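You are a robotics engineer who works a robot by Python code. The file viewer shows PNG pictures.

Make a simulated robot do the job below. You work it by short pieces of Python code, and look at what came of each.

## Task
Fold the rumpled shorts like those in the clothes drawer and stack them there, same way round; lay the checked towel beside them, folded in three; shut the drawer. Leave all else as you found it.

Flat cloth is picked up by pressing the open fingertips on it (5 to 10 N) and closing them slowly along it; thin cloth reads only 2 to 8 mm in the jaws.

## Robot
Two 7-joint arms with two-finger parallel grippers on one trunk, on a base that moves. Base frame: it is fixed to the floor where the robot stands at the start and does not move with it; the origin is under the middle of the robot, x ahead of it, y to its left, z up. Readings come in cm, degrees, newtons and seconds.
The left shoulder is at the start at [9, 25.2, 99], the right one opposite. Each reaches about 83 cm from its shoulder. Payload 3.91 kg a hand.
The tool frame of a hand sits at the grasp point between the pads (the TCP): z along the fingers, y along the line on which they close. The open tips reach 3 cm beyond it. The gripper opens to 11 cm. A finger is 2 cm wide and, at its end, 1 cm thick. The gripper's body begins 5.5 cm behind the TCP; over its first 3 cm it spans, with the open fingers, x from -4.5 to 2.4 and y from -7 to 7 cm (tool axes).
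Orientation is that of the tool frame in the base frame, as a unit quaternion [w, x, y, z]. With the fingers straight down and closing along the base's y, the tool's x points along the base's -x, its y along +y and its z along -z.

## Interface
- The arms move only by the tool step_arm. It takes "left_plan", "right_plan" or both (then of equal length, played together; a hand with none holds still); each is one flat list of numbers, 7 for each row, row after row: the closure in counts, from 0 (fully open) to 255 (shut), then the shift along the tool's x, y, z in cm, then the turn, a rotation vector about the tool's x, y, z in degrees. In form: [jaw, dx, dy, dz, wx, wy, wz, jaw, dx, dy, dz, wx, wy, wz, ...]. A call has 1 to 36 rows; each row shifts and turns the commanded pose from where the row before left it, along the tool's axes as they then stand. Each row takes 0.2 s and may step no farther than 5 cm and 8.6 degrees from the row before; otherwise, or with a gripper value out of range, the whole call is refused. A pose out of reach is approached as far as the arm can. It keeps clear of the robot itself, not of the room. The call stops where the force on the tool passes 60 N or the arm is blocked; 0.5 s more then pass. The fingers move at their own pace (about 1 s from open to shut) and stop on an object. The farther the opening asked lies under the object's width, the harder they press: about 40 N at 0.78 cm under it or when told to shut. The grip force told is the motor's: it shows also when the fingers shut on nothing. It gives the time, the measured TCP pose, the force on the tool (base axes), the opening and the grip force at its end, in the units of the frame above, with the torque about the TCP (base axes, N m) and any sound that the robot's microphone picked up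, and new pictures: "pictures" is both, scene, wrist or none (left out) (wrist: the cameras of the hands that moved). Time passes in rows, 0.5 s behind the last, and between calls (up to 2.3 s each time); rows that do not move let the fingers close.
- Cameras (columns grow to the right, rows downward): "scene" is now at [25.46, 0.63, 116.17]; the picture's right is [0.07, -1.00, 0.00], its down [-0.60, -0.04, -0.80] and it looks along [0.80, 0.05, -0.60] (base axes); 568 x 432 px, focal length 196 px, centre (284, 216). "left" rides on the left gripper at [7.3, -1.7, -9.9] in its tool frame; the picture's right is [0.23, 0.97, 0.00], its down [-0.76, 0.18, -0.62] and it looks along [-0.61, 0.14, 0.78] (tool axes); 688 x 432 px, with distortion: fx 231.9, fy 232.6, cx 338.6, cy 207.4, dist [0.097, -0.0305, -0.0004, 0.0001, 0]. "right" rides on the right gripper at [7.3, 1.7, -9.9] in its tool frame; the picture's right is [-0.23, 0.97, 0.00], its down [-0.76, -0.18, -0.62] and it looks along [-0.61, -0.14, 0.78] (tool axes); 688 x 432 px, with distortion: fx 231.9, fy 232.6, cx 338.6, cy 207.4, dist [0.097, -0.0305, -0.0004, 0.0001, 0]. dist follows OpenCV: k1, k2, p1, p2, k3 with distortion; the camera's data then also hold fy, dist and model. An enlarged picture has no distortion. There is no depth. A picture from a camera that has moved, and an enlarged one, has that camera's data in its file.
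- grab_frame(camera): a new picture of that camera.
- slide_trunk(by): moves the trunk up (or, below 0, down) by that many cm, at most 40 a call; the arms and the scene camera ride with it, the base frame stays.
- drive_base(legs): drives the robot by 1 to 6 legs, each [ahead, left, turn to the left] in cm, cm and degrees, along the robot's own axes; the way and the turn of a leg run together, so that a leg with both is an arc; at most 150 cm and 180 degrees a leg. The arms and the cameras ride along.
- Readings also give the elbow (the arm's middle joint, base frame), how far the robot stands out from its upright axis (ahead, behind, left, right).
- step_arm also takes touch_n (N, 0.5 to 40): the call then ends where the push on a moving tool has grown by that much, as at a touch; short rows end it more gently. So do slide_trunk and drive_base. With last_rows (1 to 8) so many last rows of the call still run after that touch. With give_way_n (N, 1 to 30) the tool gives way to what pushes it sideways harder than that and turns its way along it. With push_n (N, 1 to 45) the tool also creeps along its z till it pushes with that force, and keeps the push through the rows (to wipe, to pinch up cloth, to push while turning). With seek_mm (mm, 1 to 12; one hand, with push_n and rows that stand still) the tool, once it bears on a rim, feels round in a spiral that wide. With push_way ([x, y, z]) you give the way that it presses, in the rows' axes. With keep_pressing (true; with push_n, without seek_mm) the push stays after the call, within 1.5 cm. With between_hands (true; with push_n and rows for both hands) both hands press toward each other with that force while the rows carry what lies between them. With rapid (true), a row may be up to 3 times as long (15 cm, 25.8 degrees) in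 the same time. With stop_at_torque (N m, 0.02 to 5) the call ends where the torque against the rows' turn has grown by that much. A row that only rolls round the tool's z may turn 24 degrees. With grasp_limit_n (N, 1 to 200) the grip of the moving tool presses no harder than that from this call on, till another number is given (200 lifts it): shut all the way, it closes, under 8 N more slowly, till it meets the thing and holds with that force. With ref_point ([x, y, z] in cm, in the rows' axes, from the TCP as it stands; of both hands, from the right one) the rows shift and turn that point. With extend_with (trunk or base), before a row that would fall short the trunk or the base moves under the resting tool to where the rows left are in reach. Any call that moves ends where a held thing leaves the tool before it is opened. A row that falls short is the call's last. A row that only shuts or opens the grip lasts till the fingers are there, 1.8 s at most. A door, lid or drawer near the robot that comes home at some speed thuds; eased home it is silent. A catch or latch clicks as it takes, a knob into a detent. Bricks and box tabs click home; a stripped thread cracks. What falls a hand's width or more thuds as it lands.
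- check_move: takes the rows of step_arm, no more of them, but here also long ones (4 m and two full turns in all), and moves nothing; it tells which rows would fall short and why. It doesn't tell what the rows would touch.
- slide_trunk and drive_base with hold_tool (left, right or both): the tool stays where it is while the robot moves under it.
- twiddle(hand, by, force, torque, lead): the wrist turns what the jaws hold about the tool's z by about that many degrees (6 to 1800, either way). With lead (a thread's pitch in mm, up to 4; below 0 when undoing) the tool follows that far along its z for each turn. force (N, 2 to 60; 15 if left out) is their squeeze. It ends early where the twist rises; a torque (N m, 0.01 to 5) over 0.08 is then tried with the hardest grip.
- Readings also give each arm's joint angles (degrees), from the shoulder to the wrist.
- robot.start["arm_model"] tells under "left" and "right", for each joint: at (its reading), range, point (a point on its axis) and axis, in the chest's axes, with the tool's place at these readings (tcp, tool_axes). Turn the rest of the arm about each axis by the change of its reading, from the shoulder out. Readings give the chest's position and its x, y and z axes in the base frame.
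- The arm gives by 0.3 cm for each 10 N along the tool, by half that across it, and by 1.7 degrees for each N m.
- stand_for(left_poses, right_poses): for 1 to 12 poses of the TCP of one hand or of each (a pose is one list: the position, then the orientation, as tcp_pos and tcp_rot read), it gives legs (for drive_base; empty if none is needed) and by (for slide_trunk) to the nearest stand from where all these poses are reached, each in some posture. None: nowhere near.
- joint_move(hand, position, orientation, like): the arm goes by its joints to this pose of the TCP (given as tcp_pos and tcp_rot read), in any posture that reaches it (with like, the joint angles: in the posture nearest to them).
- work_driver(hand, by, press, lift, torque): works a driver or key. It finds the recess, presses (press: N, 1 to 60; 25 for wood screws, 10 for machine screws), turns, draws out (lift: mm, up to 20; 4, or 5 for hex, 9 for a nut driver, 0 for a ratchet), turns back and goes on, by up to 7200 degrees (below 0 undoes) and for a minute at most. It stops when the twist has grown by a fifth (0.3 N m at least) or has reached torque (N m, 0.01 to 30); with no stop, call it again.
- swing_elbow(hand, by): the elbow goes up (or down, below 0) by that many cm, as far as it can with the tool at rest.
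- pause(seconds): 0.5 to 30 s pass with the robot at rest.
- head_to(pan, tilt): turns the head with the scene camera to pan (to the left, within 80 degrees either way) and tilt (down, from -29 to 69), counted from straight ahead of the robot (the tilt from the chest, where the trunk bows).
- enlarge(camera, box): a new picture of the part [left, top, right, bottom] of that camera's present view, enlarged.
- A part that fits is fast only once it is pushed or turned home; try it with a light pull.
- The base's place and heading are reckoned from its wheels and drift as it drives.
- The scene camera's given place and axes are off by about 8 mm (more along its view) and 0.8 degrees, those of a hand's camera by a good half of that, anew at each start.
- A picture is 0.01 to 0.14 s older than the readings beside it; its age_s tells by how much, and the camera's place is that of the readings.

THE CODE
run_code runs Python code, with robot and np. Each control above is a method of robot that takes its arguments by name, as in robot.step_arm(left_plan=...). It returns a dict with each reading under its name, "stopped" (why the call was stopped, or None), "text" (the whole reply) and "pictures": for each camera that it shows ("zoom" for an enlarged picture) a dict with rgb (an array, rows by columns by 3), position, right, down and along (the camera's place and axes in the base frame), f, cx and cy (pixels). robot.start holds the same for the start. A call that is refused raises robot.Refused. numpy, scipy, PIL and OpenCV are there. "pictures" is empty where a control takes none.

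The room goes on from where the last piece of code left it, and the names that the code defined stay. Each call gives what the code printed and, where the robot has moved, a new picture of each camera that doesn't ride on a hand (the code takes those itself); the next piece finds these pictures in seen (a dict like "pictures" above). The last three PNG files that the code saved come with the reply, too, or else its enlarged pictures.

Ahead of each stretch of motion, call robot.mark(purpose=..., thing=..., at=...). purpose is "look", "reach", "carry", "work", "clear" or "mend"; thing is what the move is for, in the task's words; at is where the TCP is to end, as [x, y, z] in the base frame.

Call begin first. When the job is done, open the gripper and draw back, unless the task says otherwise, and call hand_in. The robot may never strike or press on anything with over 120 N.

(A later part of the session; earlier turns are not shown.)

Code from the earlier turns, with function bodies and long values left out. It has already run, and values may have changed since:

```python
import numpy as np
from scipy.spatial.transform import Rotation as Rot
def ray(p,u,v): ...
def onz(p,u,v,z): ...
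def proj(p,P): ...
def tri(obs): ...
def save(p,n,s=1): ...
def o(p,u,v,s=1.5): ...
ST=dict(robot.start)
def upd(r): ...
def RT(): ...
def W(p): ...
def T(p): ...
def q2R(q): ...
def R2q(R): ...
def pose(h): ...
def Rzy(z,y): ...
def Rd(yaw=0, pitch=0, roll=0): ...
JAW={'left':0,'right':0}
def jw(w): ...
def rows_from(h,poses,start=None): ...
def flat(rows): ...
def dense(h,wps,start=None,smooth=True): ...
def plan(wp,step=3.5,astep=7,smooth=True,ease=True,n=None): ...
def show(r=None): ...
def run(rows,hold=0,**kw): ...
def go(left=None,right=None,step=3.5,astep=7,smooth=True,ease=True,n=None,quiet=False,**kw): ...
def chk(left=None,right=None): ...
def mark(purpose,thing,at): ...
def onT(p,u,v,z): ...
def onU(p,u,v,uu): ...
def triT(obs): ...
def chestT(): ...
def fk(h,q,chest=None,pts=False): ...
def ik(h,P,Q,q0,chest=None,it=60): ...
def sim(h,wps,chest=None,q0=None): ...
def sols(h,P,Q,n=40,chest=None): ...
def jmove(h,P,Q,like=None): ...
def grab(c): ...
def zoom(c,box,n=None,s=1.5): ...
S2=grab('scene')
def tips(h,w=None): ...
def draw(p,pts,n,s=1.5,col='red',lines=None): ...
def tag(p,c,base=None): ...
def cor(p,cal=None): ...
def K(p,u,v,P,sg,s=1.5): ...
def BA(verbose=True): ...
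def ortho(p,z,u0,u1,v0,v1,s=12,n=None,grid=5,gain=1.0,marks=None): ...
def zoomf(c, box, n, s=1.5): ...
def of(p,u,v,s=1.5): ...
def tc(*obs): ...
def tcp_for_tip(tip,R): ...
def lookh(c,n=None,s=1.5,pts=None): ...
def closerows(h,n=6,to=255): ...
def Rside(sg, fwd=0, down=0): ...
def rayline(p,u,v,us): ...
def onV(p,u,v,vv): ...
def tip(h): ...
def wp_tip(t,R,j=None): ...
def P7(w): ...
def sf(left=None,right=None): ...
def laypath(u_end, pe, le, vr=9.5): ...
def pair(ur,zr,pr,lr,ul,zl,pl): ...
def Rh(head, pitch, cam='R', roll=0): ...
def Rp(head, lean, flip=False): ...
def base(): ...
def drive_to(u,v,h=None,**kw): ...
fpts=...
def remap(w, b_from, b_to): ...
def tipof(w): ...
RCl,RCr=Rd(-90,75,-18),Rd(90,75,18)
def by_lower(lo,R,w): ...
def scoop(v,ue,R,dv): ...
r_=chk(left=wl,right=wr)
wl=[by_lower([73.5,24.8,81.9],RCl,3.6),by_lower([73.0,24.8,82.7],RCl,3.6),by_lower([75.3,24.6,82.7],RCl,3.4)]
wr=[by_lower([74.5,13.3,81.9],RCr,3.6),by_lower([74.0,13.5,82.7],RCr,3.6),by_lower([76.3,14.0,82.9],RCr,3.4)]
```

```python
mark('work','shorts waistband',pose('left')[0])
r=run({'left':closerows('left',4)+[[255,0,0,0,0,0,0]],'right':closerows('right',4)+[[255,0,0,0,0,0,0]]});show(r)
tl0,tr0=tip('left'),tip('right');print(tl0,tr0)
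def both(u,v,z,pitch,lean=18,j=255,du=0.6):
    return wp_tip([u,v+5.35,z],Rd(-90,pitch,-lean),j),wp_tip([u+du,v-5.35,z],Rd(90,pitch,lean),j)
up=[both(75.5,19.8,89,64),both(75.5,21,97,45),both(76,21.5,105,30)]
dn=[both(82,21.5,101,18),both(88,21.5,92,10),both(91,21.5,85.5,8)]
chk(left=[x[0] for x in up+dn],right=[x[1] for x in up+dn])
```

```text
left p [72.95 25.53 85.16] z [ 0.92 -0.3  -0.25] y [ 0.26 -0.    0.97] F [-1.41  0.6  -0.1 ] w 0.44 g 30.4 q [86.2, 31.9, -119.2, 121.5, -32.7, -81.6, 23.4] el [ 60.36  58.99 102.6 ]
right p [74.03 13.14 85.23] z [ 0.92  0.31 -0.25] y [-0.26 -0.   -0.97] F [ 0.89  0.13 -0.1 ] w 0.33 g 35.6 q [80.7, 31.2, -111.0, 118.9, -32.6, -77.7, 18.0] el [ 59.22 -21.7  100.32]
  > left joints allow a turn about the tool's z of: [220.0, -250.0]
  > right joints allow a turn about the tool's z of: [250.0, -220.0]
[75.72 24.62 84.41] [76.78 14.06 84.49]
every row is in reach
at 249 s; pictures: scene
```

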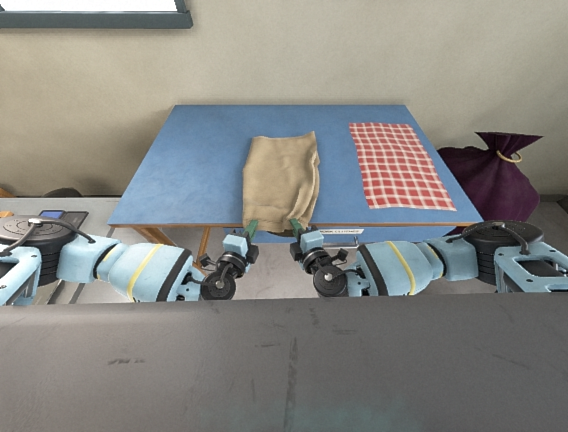

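```python
def both(u,v,z,pitch,lean=18,j=255,du=0.2,hw=5.3):
    return wp_tip([u,v+hw,z],Rd(-90,pitch,-lean),j),wp_tip([u+du,v-hw,z],Rd(90,pitch,lean),j)
up=[both(75,19.8,89,64,du=0.7),both(74.5,21,97,45),both(74.5,21.5,104.5,32)]
mark('work','shorts, crosswise fold',up[-1][0][0])
go(left=[x[0] for x in up],right=[x[1] for x in up],step=1.8,astep=5,quiet=True)
print(ST['left_gripper_width'],ST['right_gripper_width'])
drive_to(19.2,18.7,0);print(tip('left'),tip('right'))
Z46=tag(zoom('scene',[200,100,380,246],'z1.png',2),'scene')
L46=tag(grab('left'),'left');save(L46,'l.png',1.3);R46=tag(grab('right'),'right');save(R46,'r.png',1.3)
```

```text
0.41 0.33
left p [ 63.25  27.77 106.85] z [ 0.5  -0.31 -0.81] y [ 0.85 -0.    0.53] F [-0.06  0.4  -1.  ] w 0.41 g 29.7 q [124.9, 43.5, -91.8, 133.5, 68.3, -70.8, 0.3] el [ 50.54  64.38 122.29]
right p [ 63.5   15.24 106.91] z [ 0.5   0.31 -0.81] y [-0.85  0.   -0.53] F [ 1.    0.05 -0.6 ] w 0.33 g 36.0 q [109.4, 29.9, -76.0, 128.0, 62.0, -86.1, 0.8] el [ 55.12 -20.79 115.9 ]
base [19.61 18.25  0.1 ]
[ 64.76  26.84 104.43] [ 65.    16.17 104.49]
at 255 s; pictures: scene, z1.png, l.png, r.png
```

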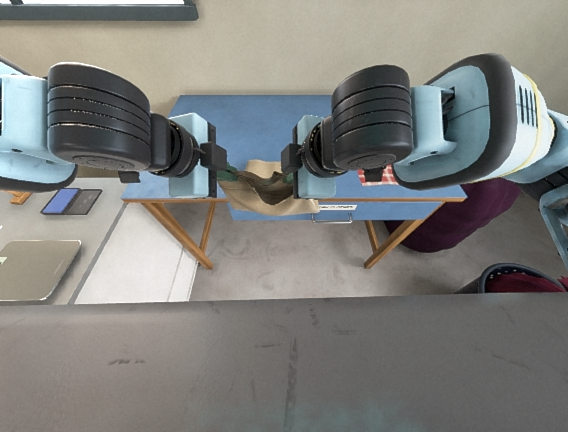

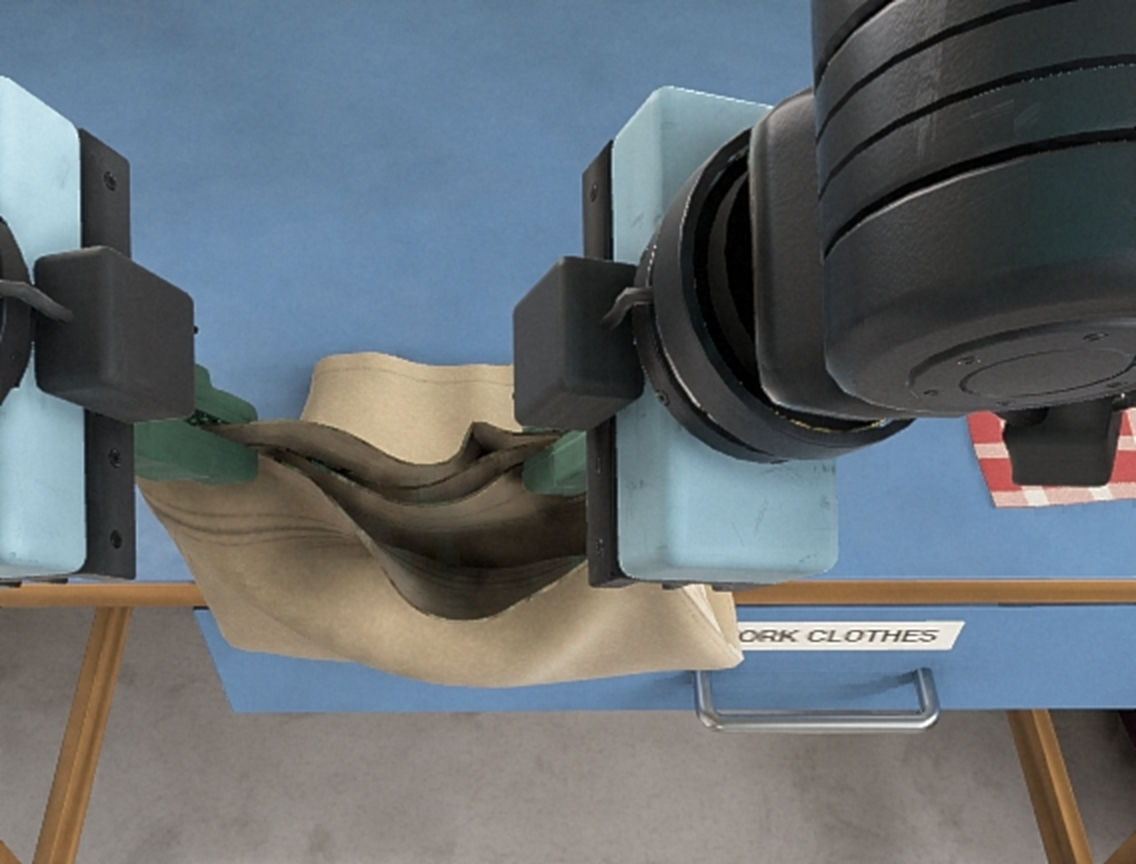

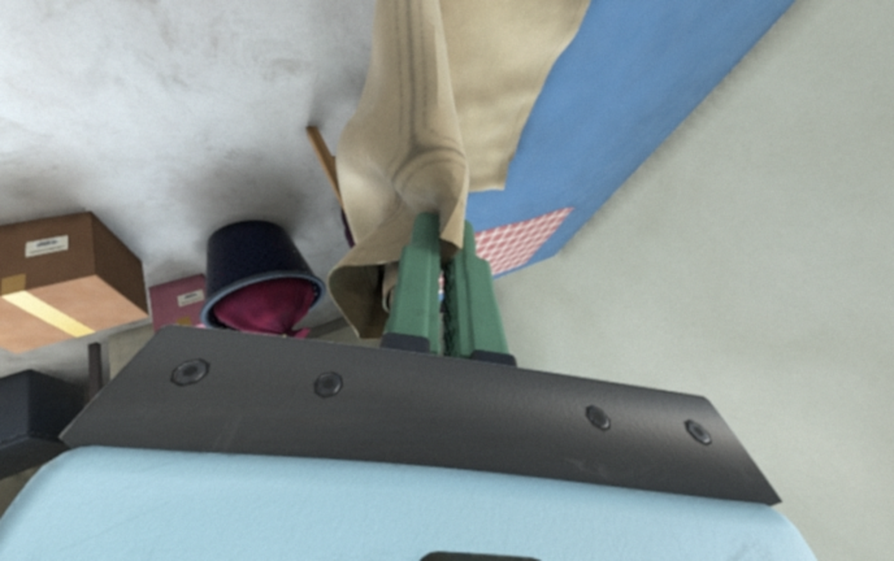

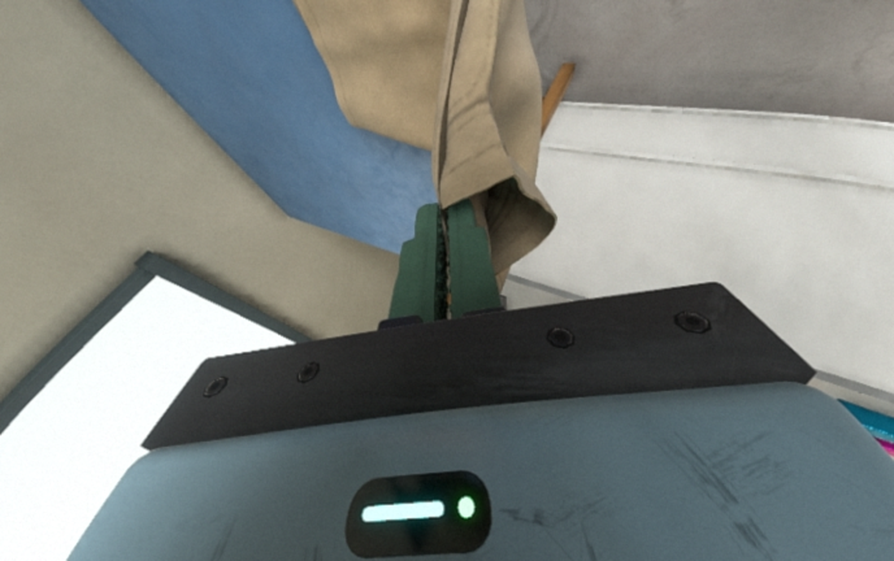

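```python
c46=cor(Z46)
print([onT(c46,u/2,v/2,82.6) for u,v in[(470,366),(420,362),(315,366)]],onT(c46,900/2,580/2,81.85))
print(onT(cor(R46),348/1.3,122/1.3,83),onT(cor(L46),505/1.3,187/1.3,84),onT(cor(L46),535/1.3,95/1.3,82.6))
```

```text
[array([93.39, 19.82, 82.6 ]), array([93.8 , 22.98, 82.6 ]), array([93.5 , 29.58, 82.6 ])] [76.53 -4.4  81.85]
[95.88 28.51 83.  ] [93.63  3.96 84.  ] [92.29 18.64 82.6 ]
at 255 s; pictures: none, as the robot has not moved
```

```python
a_,b_=both(64,21.5,105.6,30,hw=5.9)
go(left=[a_],right=[b_],step=0.6,quiet=True)
c=cor(tag(zoom('scene',[200,100,380,246],'z1.png',1.5),'scene'))
r=drive_to(35,18.7,0);print(tip('left'),tip('right'))
dn=[both(85,21.8,101,18,hw=5.9),both(91.5,22,93.5,10,hw=5.9),both(95,22.2,88,6,hw=5.9)]
r_=chk(left=[x[0] for x in dn],right=[x[1] for x in dn])
if 'short' not in r_['text']:
    go(left=[x[0] for x in dn],right=[x[1] for x in dn],step=1.6,astep=5)
    Z47=tag(zoom('scene',[200,130,380,276],'z1.png',2),'scene')
    L47=tag(grab('left'),'left');save(L47,'l.png',1.3);R47=tag(grab('right'),'right');save(R47,'r.png',1.3)
```

```text
left p [ 77.75  28.84 108.16] z [ 0.48 -0.31 -0.82] y [ 0.86 -0.    0.5 ] F [-0.66 -0.3  -1.  ] w 0.41 g 29.2 q [126.3, 44.6, -90.1, 133.6, 73.3, -71.5, -1.2] el [ 65.26  65.38 122.99]
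right p [ 78.01  15.15 108.12] z [ 0.47  0.31 -0.82] y [-0.87  0.   -0.5 ] F [ 0.52  0.58 -0.7 ] w 0.33 g 36.3 q [110.4, 30.7, -74.0, 128.3, 66.2, -87.0, 0.6] el [ 70.38 -20.72 116.51]
base [35.14 18.75  0.2 ]
[ 79.18  27.91 105.69] [ 79.44  16.08 105.65]
every row is in reach
left p [94.74 28.98 90.78] z [ 0.1  -0.31 -0.95] y [ 0.99 -0.    0.11] F [-0.11  0.08  0.1 ] w 0.41 g 29.3 q [106.5, 26.4, -94.0, 76.1, 93.7, -64.3, -43.4] el [ 71.08  56.26 113.3 ]
right p [94.96 15.39 90.8 ] z [ 0.1   0.31 -0.95] y [-0.99  0.   -0.1 ] F [ 0.34  0.46 -0.1 ] w 0.37 g 35.7 q [97.3, 16.7, -78.1, 70.5, 80.0, -73.7, -39.6] el [ 71.94 -12.98 108.83]
  > left joints allow a turn about the tool's z of: [120.0, -220.0]
  > right joints allow a turn about the tool's z of: [240.0, -130.0]
at 263 s; pictures: scene, z1.png, l.png, r.png
```

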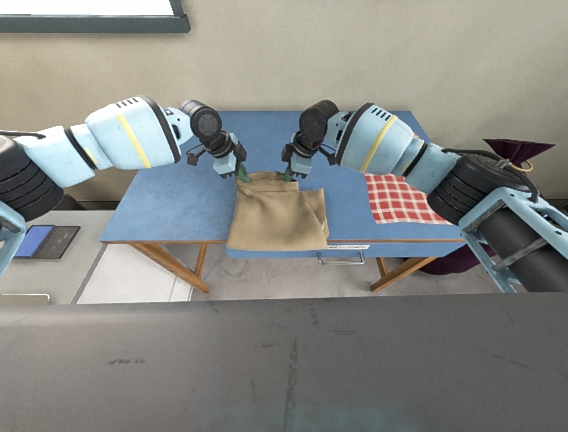

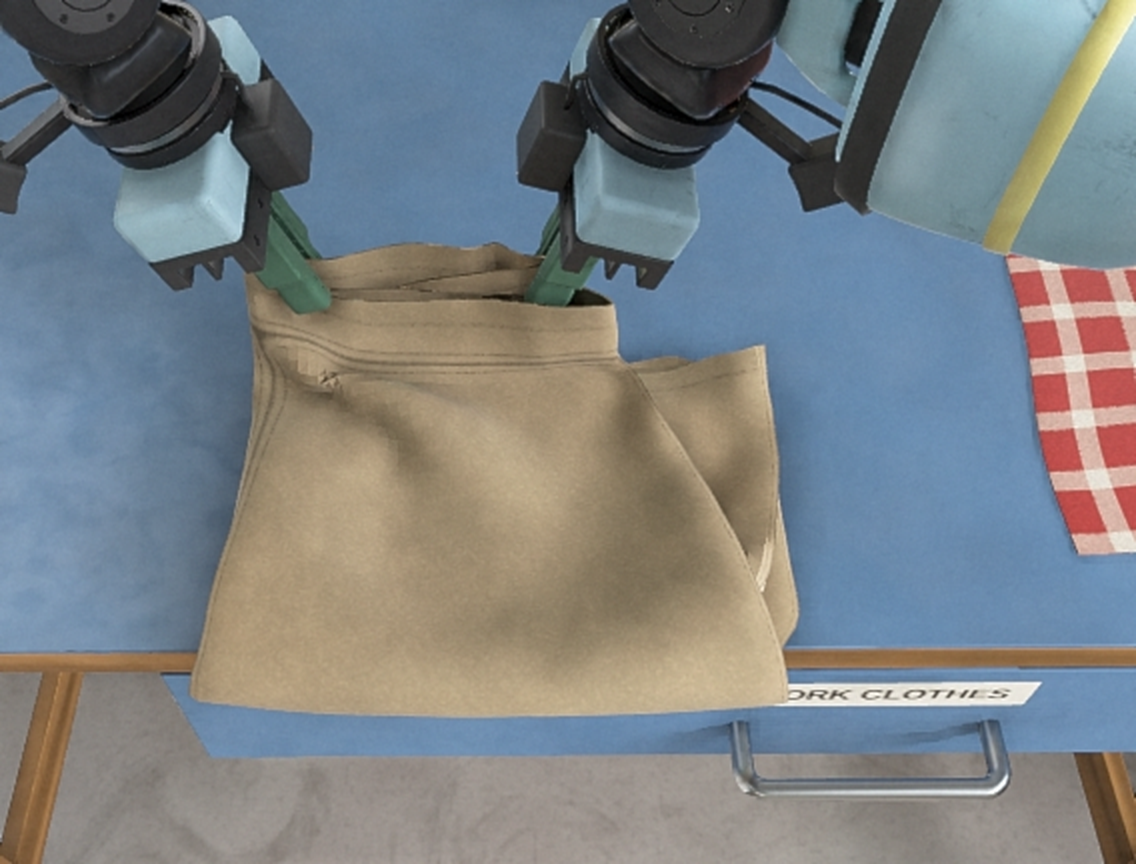

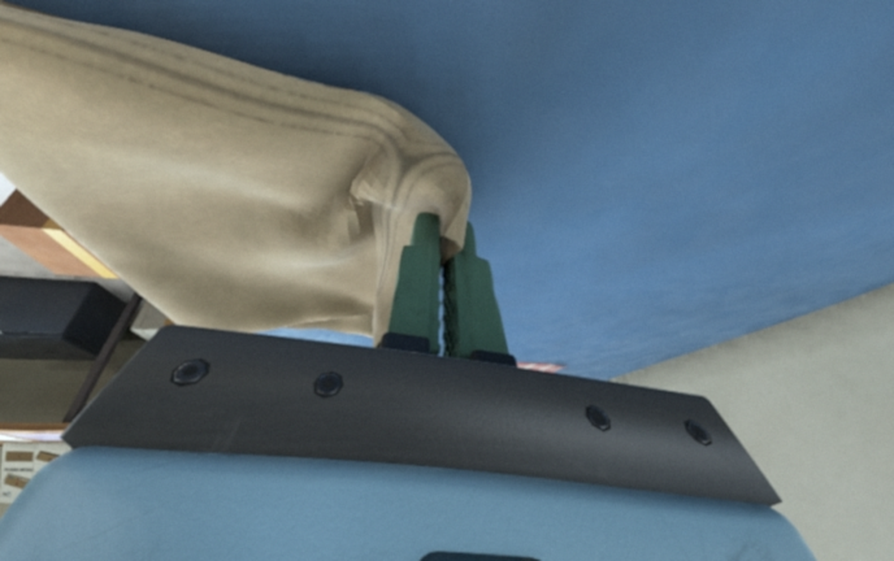

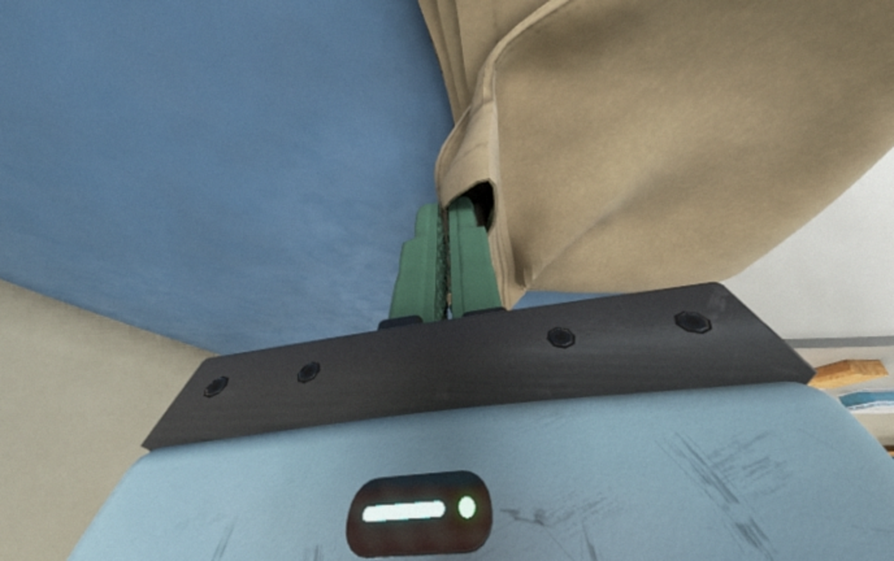

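```python
c47=cor(Z47)
print('fold',[onT(c47,u/2,v/2,83) for u,v in[(195,697),(480,716),(785,702)]],'hem',[onT(c47,u/2,v/2,z) for u,v,z in[(650,360,82.6),(764,346,84)]])
e1=[both(96.8,22.5,85.5,-6,hw=5.9),both(97.3,22.6,84.0,-14,hw=5.9)]
e2=[both(97.9,22.6,84.2,-14,hw=5.9,j=jw(2.2))]
e3=[both(99.5,22.6,85.3,-14,hw=6.2,j=jw(2.4)),both(100.5,22.6,88,-8,hw=7,j=jw(2.6)),both(96,22.6,98,5,hw=14,j=jw(3.5))]
chk(left=[x[0] for x in e1+e2+e3],right=[x[1] for x in e1+e2+e3])
```

```text
fold [array([74.1 , 32.63, 83.  ]), array([72.97, 19.43, 83.  ]), array([73.47,  5.3 , 83.  ])] hem [array([94.56, 10.01, 82.6 ]), array([94.31,  3.82, 84.  ])]
left hand would fall short: row 3, 4 (row 3: the arm is stretched; short by 0.4 cm and 0.0 degrees; another posture of the arm reaches the last pose; with extend_with the robot looks for a place from which the rows are in reach)
right hand would fall short: row 2, 3, 4, 5 (row 2: the arm is stretched; short by 0.7 cm and 3.0 degrees; another posture of the arm reaches the last pose; with extend_with the robot looks for a place from which the rows are in reach)
at 263 s; pictures: scene
```

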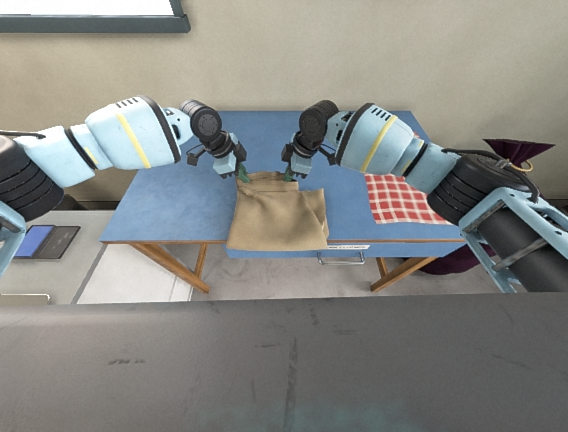

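```python
e1=[both(96.8,23,85.5,-1,hw=5.9),both(97.3,23.4,84.0,-5,hw=5.9)]
e2=[both(97.9,23.4,84.2,-4,hw=5.9,j=jw(2.2))]
e3=[both(99.5,23.4,85.0,-1,hw=6.2,j=jw(2.4)),both(101,23.4,87.5,3,hw=7,j=jw(2.6)),both(96,22,98,8,hw=17,j=jw(3.5))]
r_=chk(left=[x[0] for x in e1+e2+e3],right=[x[1] for x in e1+e2+e3])
if 'short' not in r_['text']:
    go(left=[x[0] for x in e1],right=[x[1] for x in e1],step=1.0,astep=4,quiet=True)
    mark('clear','shorts',e3[-1][0][0])
    go(left=[x[0] for x in e2],right=[x[1] for x in e2],n=2,ease=False,hold=1,quiet=True)
    go(left=[x[0] for x in e3],right=[x[1] for x in e3],step=1.8)
    Z48=tag(zoom('scene',[200,130,380,276],'z1.png',2),'scene');ortho(Z48,83.3,66,110,-4,40,20,'z2.png')
    R48=tag(grab('right'),'right');save(R48,'r.png',1.3)
```

```text
every row is in reach
left p [ 95.57  39.95 100.79] z [ 0.13 -0.31 -0.94] y [0.99 0.   0.14] F [-0.26  0.37 -0.3 ] w 3.4 g 0.1 q [114.6, 40.0, -89.4, 80.1, 99.6, -74.2, -52.1] el [ 67.6   63.22 117.81]
right p [ 95.6    4.1  100.83] z [ 0.14  0.31 -0.94] y [-0.99  0.   -0.14] F [ 0.07  0.21 -0.1 ] w 3.37 g 0.2 q [104.0, 31.8, -72.1, 79.8, 86.4, -82.8, -45.1] el [ 69.88 -21.38 113.19]
  > left joints allow a turn about the tool's z of: [120.0, -230.0]
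  > right joints allow a turn about the tool's z of: [220.0, -120.0]
at 269 s; pictures: scene, z1.png, z2.png, r.png
```

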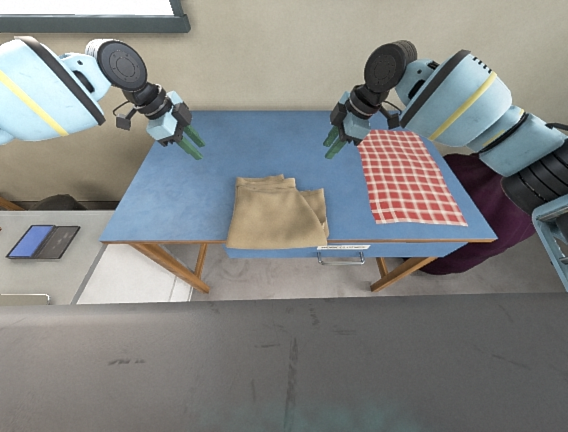

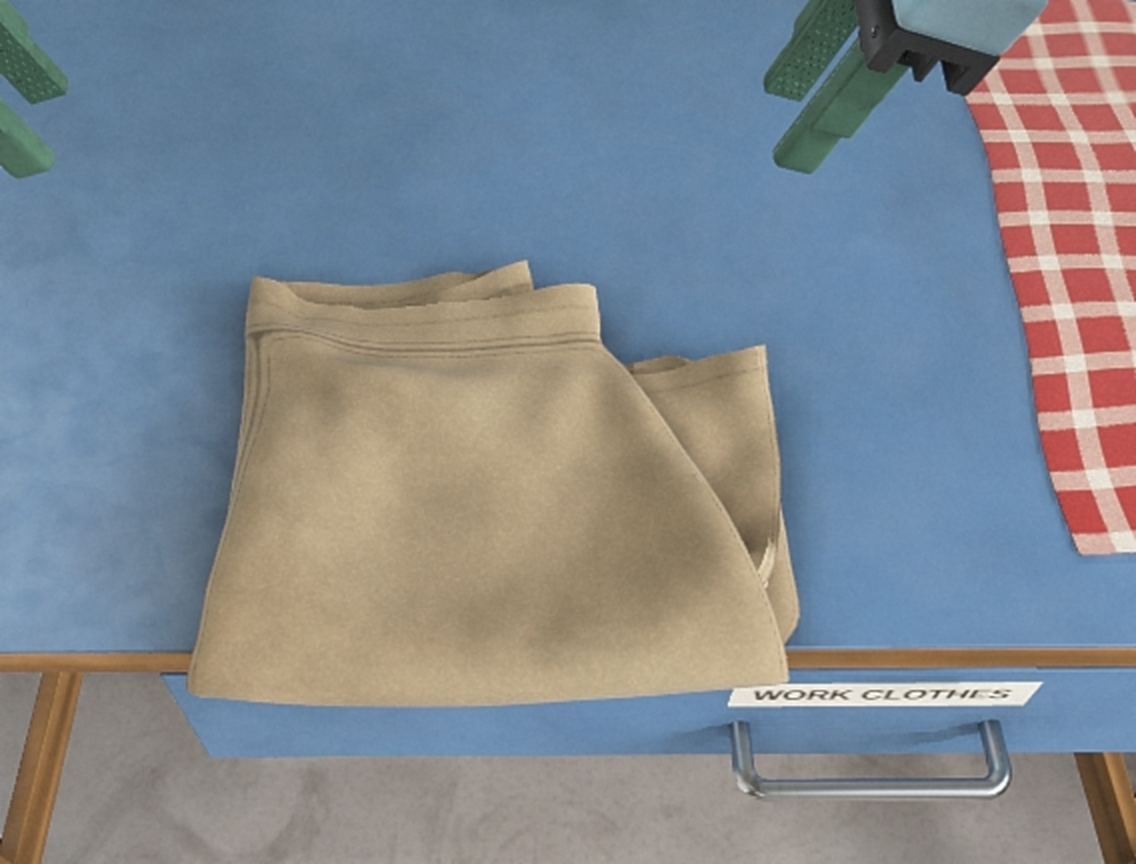

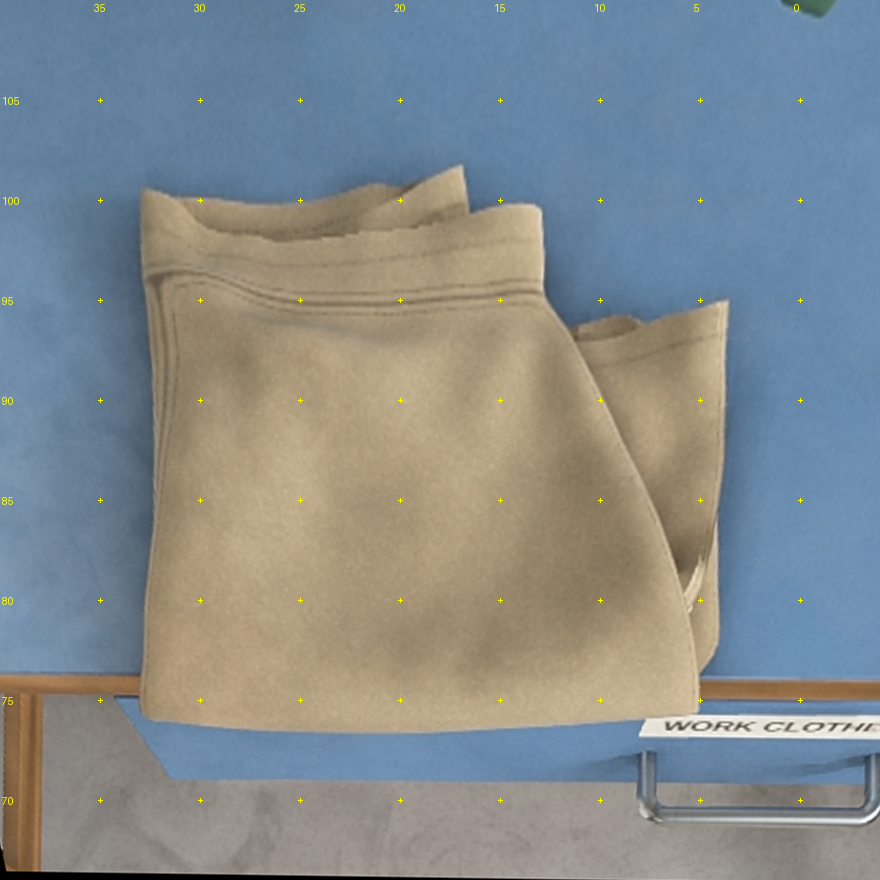

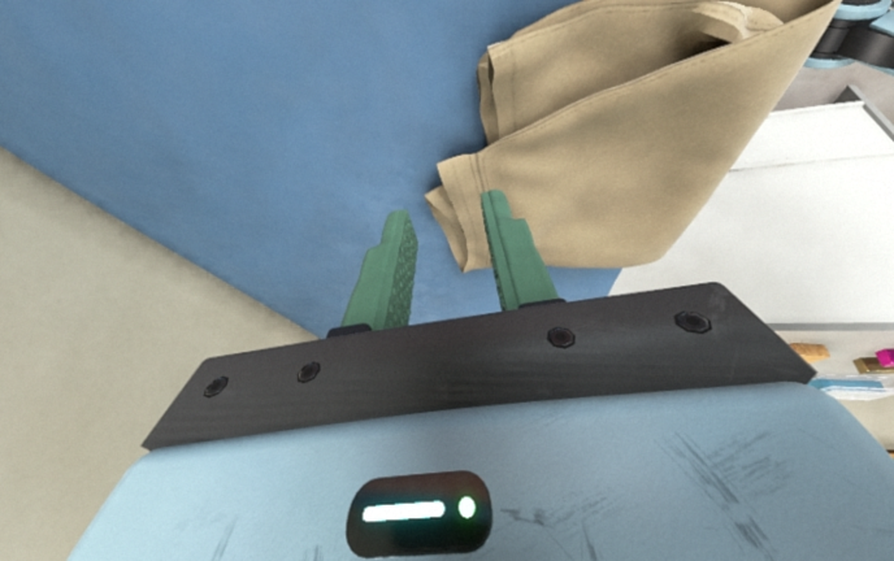

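```python
print('fold top R',tc(o(Z48,788,683,2),o(R48,838,3,1.3)),'band R',tc(o(Z48,596,286,2),o(R48,438,162,1.3)),'hem R',tc(o(Z48,765,346,2),o(R48,488,46,1.3)),'band L',tc(o(Z48,256,277,2),o(R48,465,272,1.3)),'fold L',tc(o(Z48,190,690,2),o(R48,660,260,1.3)))
print('basket',[onT(cor(S2),u,v,0) for u,v in[(474,400),(490,430)]],'sack',[onT(cor(S2),u,v,0) for u,v in[(400,290),(440,308)]])
mark('reach','checked towel',[99,-21,101])
drive_to(38,-8,0)
S49=tag(grab('scene'),'scene')
Z49=tag(zoom('scene',[270,110,470,262],'z1.png',2),'scene');ortho(Z49,81.9,72,136,-50,0,14,'z2.png')
```

```text
fold top R (array([74.42,  5.62, 83.6 ]), array([0.48, 0.48])) band R (array([99.62, 12.86, 83.24]), array([0.04, 0.04])) hem R (array([94.08,  3.92, 84.31]), array([0.06, 0.06])) band L (array([100.01,  32.56,  83.57]), array([0.2, 0.2])) fold L (array([74.6 , 33.01, 82.77]), array([0.04, 0.04]))
basket [array([ 49.18, -82.67,   0.  ]), array([ 40.29, -82.71,   0.  ])] sack [array([101.47, -72.45,  -0.  ]), array([ 90.5 , -91.52,   0.  ])]
left p [ 98.46  12.97 100.88] z [ 0.13 -0.31 -0.94] y [0.99 0.   0.14] F [-0.26  0.37 -0.3 ] w 3.4 g 0.0 q [114.6, 39.8, -89.4, 80.0, 99.7, -74.3, -52.1] el [ 70.57  36.25 117.79]
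right p [ 98.57 -22.76 100.79] z [ 0.14  0.31 -0.94] y [-0.99  0.   -0.14] F [ 0.3   0.04 -0.3 ] w 3.37 g 0.0 q [104.0, 31.6, -72.1, 79.6, 86.4, -82.9, -45.2] el [ 72.8  -48.16 113.19]
base [37.72 -8.21  0.2 ]
at 272 s; pictures: scene, z1.png, z2.png
```

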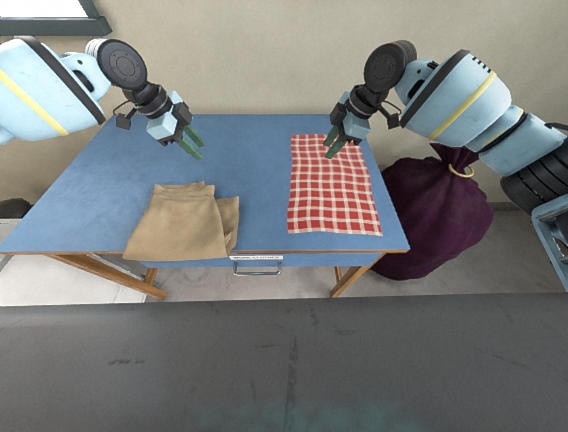

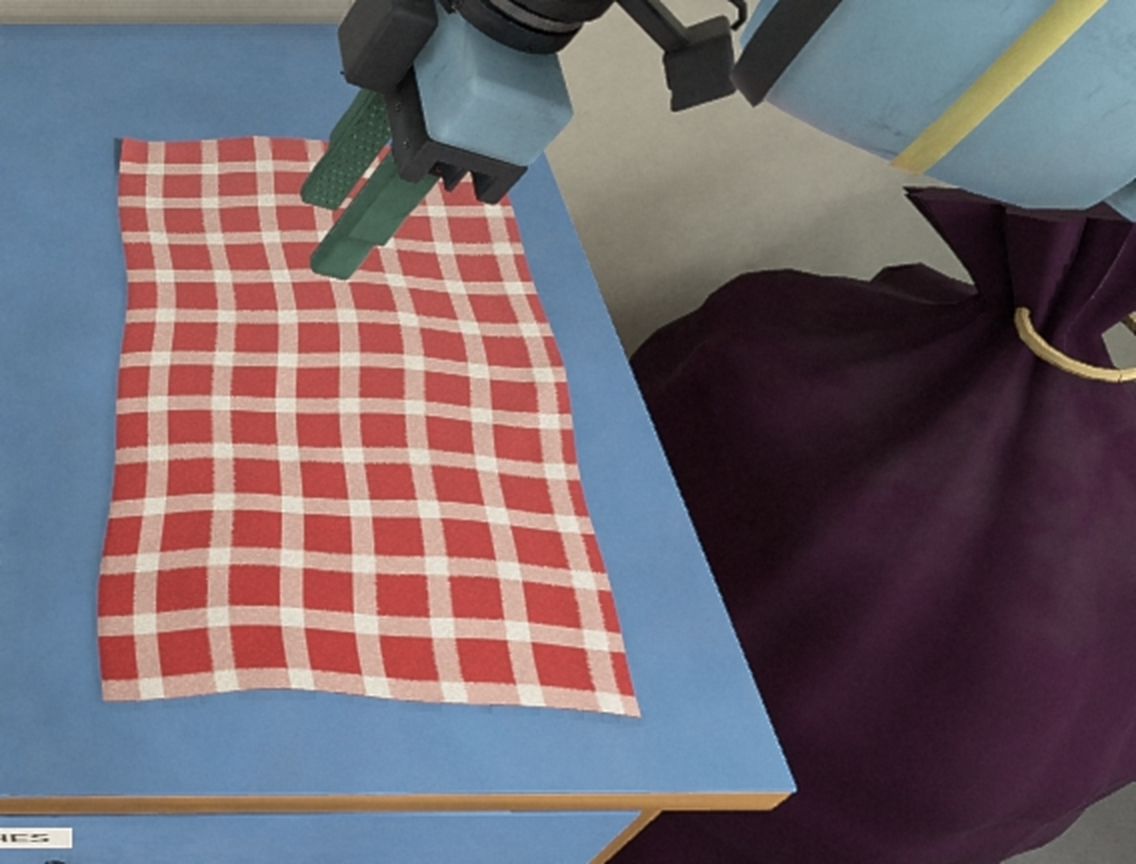

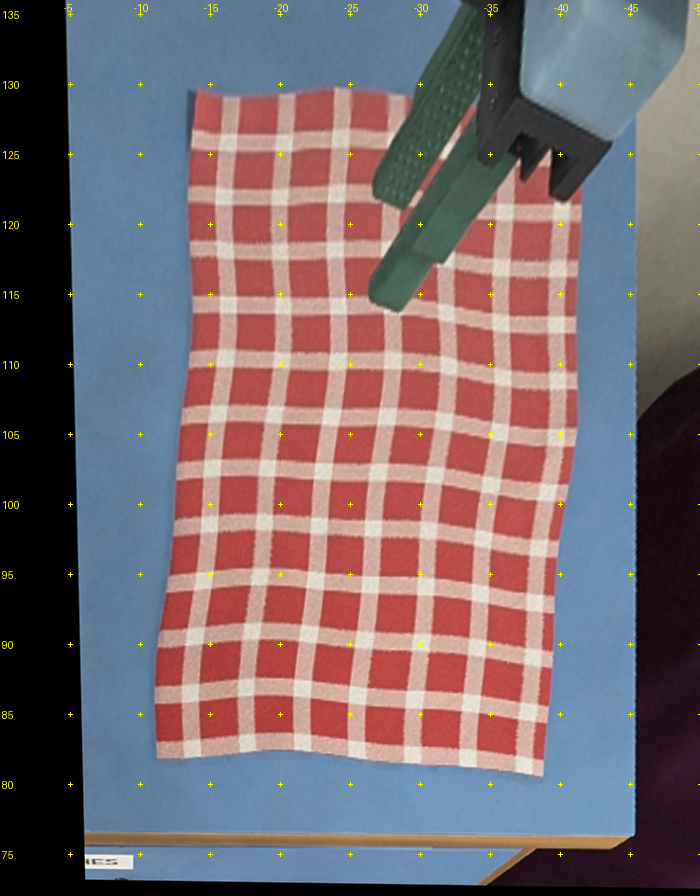

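```python
YT=-3.5
def tw(uc,z,hw,pitch=0,j=255,ll=0,lr=0,vc0=-25.0,u0=82.45):
    # both tips, symmetric about the towel's axis
    e=np.array([np.cos(np.radians(YT)),np.sin(np.radians(YT)),0]);n=np.array([-e[1],e[0],0])
    c_=np.array([u0,vc0,z])+e*(uc-u0)
    Rz=Rot.from_euler('z',YT,degrees=True)
    return wp_tip(c_+n*hw,Rz*Rd(0,pitch,ll),j),wp_tip(c_-n*hw,Rz*Rd(0,pitch,lr),j)
def LR(ps): return dict(left=[p[0] for p in ps],right=[p[1] for p in ps])
JO=jw(3.6)
pre=[tw(86,92,13,5,JO,-8,5),tw(82.45,85,10.5,0,JO)]
F1=[tw(82.45,82.2,9.0),tw(78,85,9.1),tw(68,87.5,9.1,-10),tw(73,93.5,9.1,-5),tw(81,96,9.1),tw(90,92,9.1,0,255,-8),tw(94.3,83,9.1,0,255,-12)]
r_=chk(**LR(pre+F1))
r0=chk(**LR(pre))
if 'short' not in r0['text']:
    mark('reach','checked towel, near corners',pre[-1][1][0])
    go(**LR(pre),step=3.5,astep=8)
    g=tw(82.45,82.0,10.5)
    L50=lookh('left',pts=fpts(tipof(g[0]),g[0][1],3.6));R50=lookh('right',pts=fpts(tipof(g[1]),g[1][1],3.6))
```

```text
every row is in reach
every row is in reach
left p [ 83.1  -14.54  87.99] z [ 0.  0. -1.] y [0.06 1.   0.  ] F [-0.33  0.15  0.2 ] w 3.4 g 0.0 q [109.9, 0.5, -103.8, 82.6, 88.4, -75.8, 79.3] el [ 76.28  14.57 114.6 ]
right p [ 81.81 -35.5   88.03] z [-0.  0. -1.] y [0.06 1.   0.  ] F [-0.03  0.2   0.  ] w 3.66 g 0.1 q [89.5, 56.8, -78.9, 113.9, 74.8, -86.9, 59.8] el [ 62.39 -59.44 109.4 ]
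  > left joints allow a turn about the tool's z of: [250.0, -90.0]
  > right joints allow a turn about the tool's z of: [110.0, -230.0]
at 276 s; pictures: scene, l.png, r.png
```

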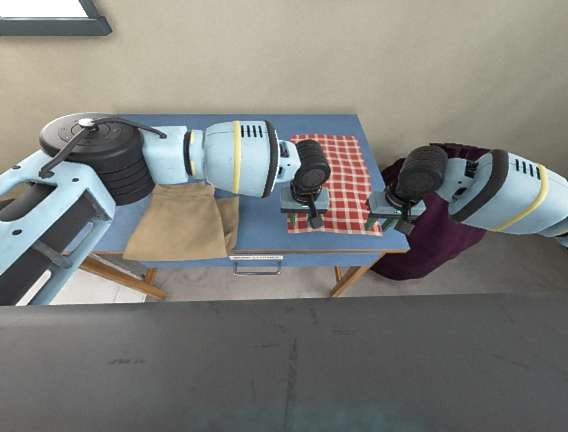

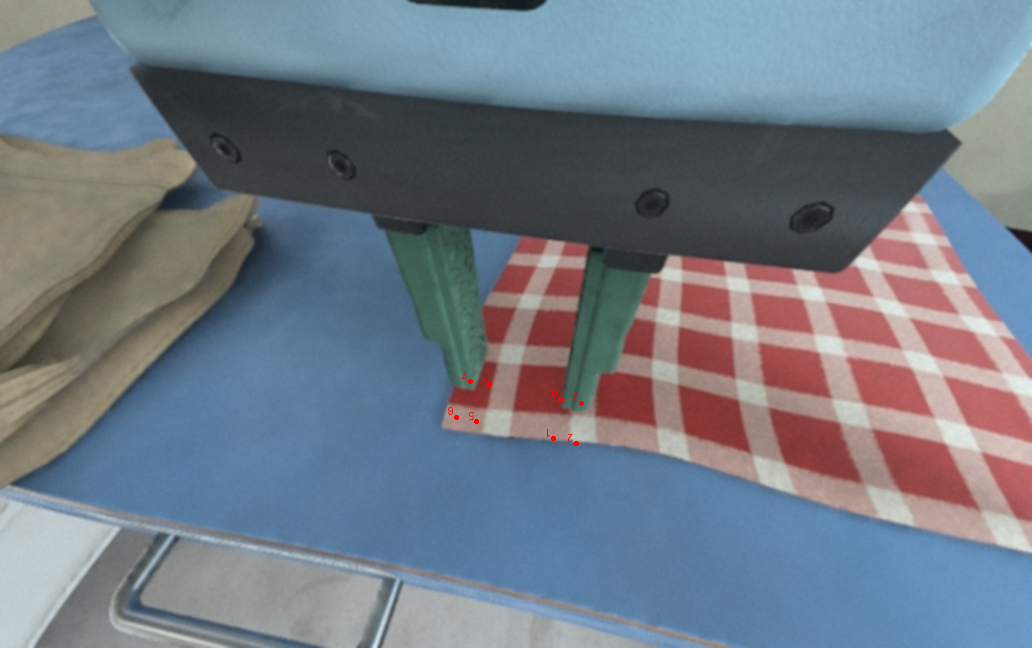

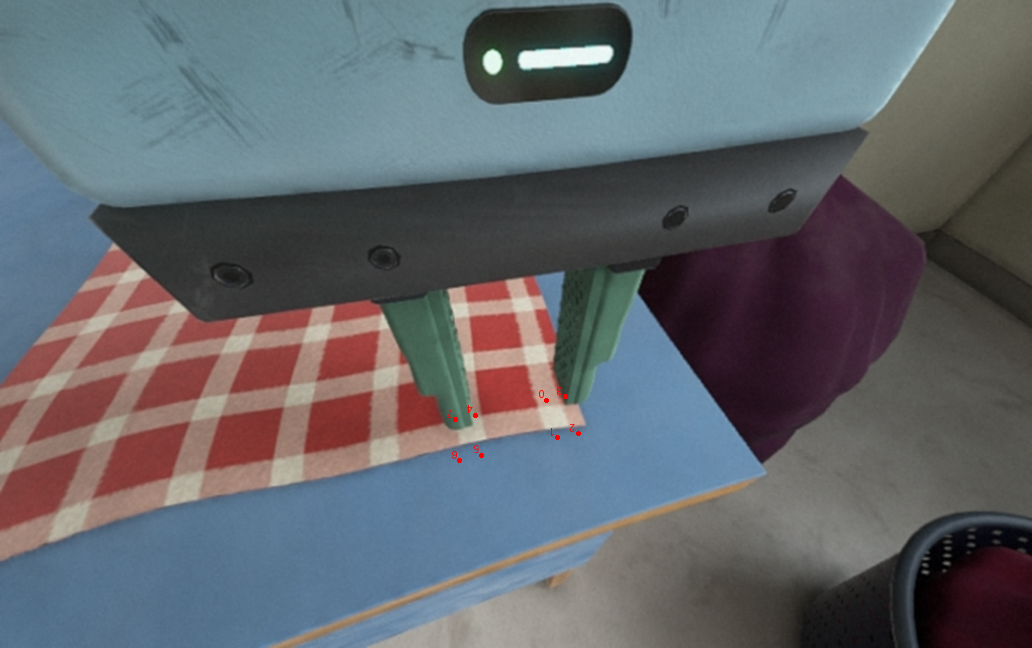

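```python
print(JO, JAW)
print(tip('left'),tip('right'),base())
```

```text
172 {'left': 172.0, 'right': 172.0}
[ 83.1  -14.54  84.99] [ 81.81 -35.49  85.03] [37.72 -8.22  0.2 ]
at 276 s; pictures: none, as the robot has not moved
```

```python
pl=lookh('left',pts=fpts(tip('left')-[0,0,3],pose('left')[1],3.5));pr=lookh('right',pts=fpts(tip('right')-[0,0,3],pose('right')[1],3.5))
ps=tag(grab('scene'),'scene');ortho(ps,82,70,140,-50,40,10,'o.png');show()
```

```text
left p [ 83.1  -14.54  87.99] z [ 0.  0. -1.] y [0.06 1.   0.  ] F [-0.33  0.15  0.2 ] w 3.4 g 0.0 q [109.9, 0.5, -103.8, 82.6, 88.4, -75.8, 79.3] el [ 76.28  14.57 114.6 ]
right p [ 81.81 -35.5   88.03] z [-0.  0. -1.] y [0.06 1.   0.  ] F [-0.03  0.2   0.  ] w 3.66 g 0.1 q [89.5, 56.8, -78.9, 113.9, 74.8, -86.9, 59.8] el [ 62.39 -59.44 109.4 ]
at 276 s; pictures: l.png, r.png, o.png
```

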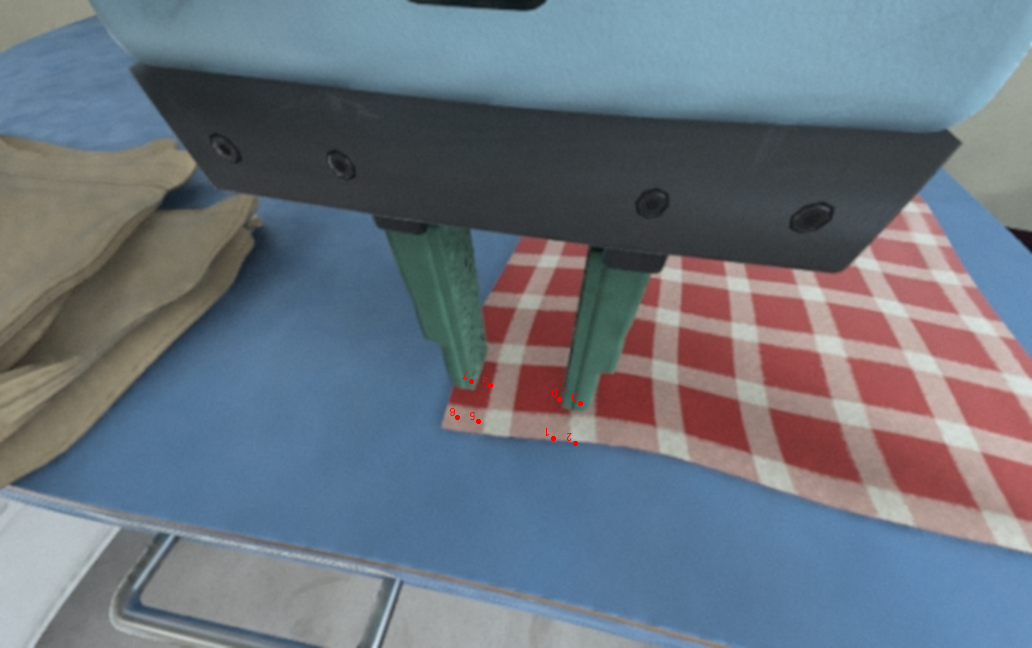

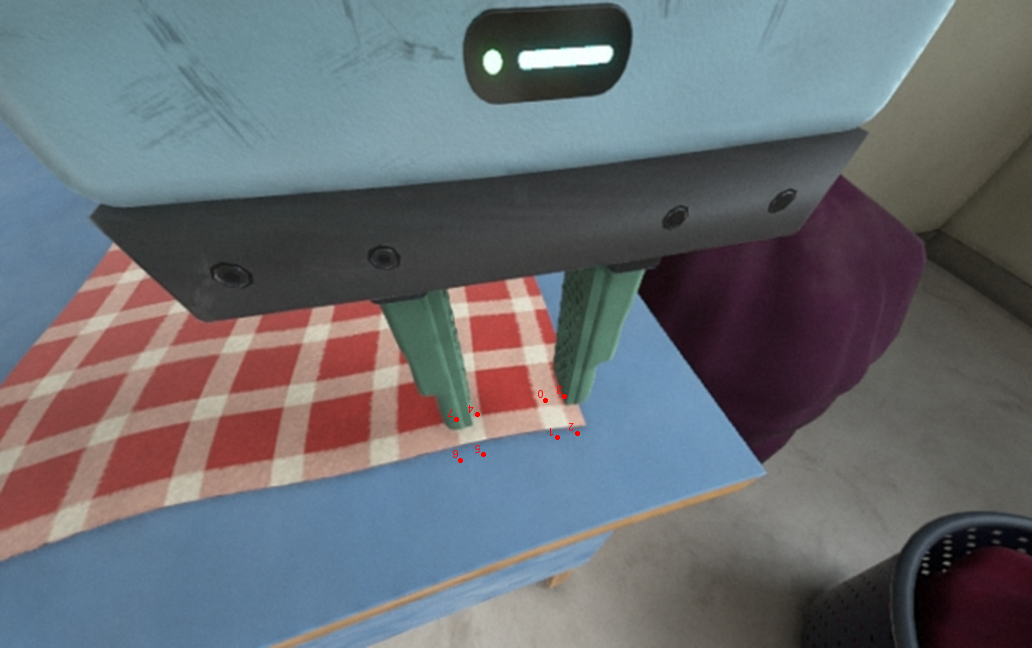

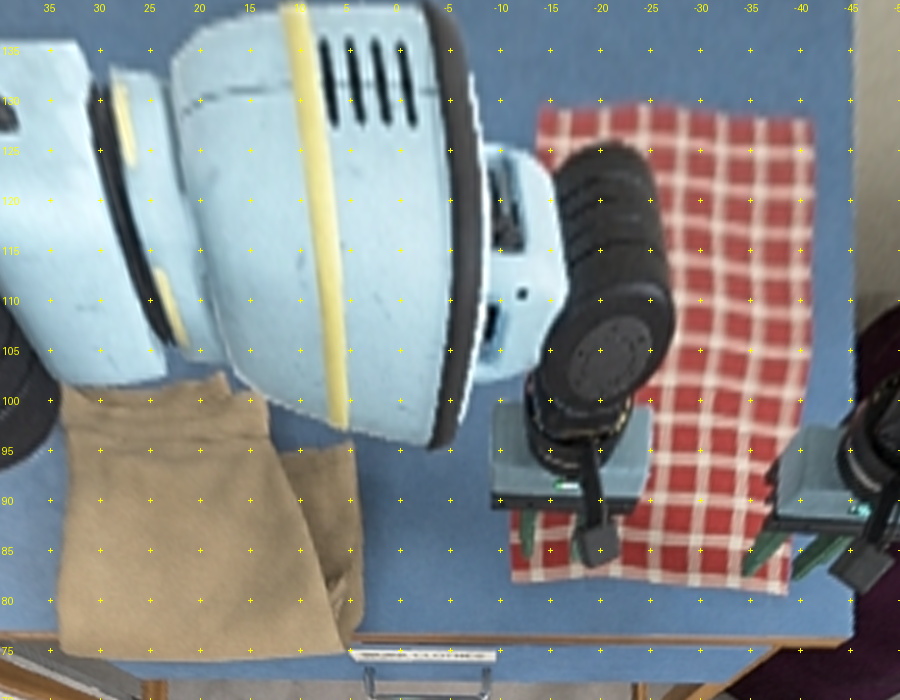

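```python
mark('reach','checked towel',[82.6,-25,85])
Rl=pose('left')[1];Rr=pose('right')[1]
r=go(left=[wp_tip([83.2,-14.5,82.1],Rl)],right=[wp_tip([82.3,-35.5,82.1],Rr)],step=1.5,quiet=True)
show(r);print(tip('left'),tip('right'))
def zr(n,j): return [[j,0,0,0,0,0,0]]*n
r=run({'left':zr(4,JAW['left']),'right':zr(4,JAW['right'])},push_n=7);show(r);print(tip('left'),tip('right'))
```

```text
left p [ 83.12 -14.46  85.07] z [ 0.  0. -1.] y [0.06 1.   0.  ] F [-0.38 -0.16  0.3 ] w 3.4 g 0.0 q [106.9, -0.1, -105.3, 80.5, 86.1, -73.9, 78.5] el [ 76.11  14.25 112.7 ]
right p [ 82.24 -35.56  85.19] z [ 0. -0. -1.] y [ 0.06  1.   -0.  ] F [-0.18 -0.84  3.  ] w 3.33 g 0.0 q [86.9, 55.5, -80.0, 110.9, 71.9, -84.3, 58.7] el [ 62.49 -58.92 108.21]
  > left joints allow a turn about the tool's z of: [250.0, -90.0]
  > right joints allow a turn about the tool's z of: [130.0, -230.0]
[ 83.12 -14.46  82.07] [ 82.25 -35.57  82.19]
left p [ 83.2  -14.46  85.03] z [ 0.  0. -1.] y [0.06 1.   0.  ] F [-1.04  0.85  8.4 ] w 3.4 g 0.1 q [106.7, -0.2, -105.3, 80.2, 86.0, -74.0, 78.4] el [ 76.02  14.23 112.71]
right p [ 82.25 -35.49  85.19] z [ 0.   -0.01 -1.  ] y [ 0.06  1.   -0.01] F [-0.24 -0.44  7.6 ] w 3.55 g 0.1 q [86.8, 55.2, -80.1, 110.9, 71.5, -84.5, 58.9] el [ 62.59 -58.82 108.19]
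  > left joints allow a turn about the tool's z of: [250.0, -90.0]
  > right joints allow a turn about the tool's z of: [120.0, -230.0]
[ 83.2  -14.46  82.03] [ 82.26 -35.51  82.19]
at 278 s; pictures: scene
```

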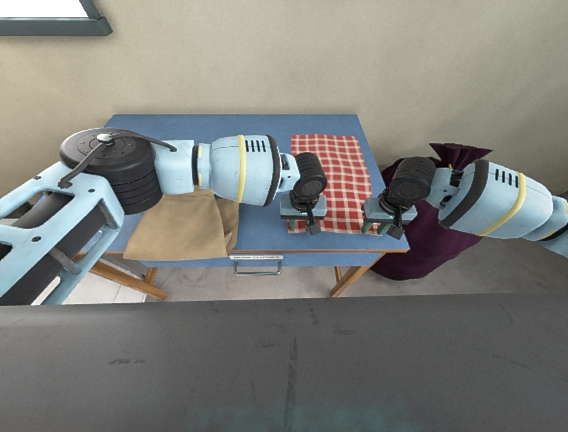

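```python
mark('work','checked towel',[82.7,-25,85])
n=7
L=closerows('left',n);R_=closerows('right',n)
for a in L:a[2]=-1.5/n
for a in R_:a[2]=1.5/n
r=run({'left':L,'right':R_},hold=2,push_n=7);show(r);print(tip('left'),tip('right'))
pl=lookh('left');pr=lookh('right')
```

```text
left p [ 83.16 -15.95  85.02] z [ 0.  0. -1.] y [0.06 1.   0.  ] F [-0.05  3.03  7.7 ] w 0.22 g 40.2 q [106.3, -2.9, -104.9, 77.4, 86.0, -74.6, 78.4] el [ 75.86  12.68 112.39]
right p [ 82.38 -34.13  85.18] z [ 0.  0. -1.] y [0.06 1.   0.  ] F [ 1.09 -1.86  6.1 ] w 0.22 g 40.2 q [86.8, 53.5, -79.8, 110.7, 71.4, -84.8, 60.1] el [ 63.33 -58.21 107.8 ]
  > left joints allow a turn about the tool's z of: [250.0, -90.0]
  > right joints allow a turn about the tool's z of: [110.0, -230.0]
[ 83.17 -15.94  82.02] [ 82.39 -34.12  82.18]
at 280 s; pictures: scene, l.png, r.png
```

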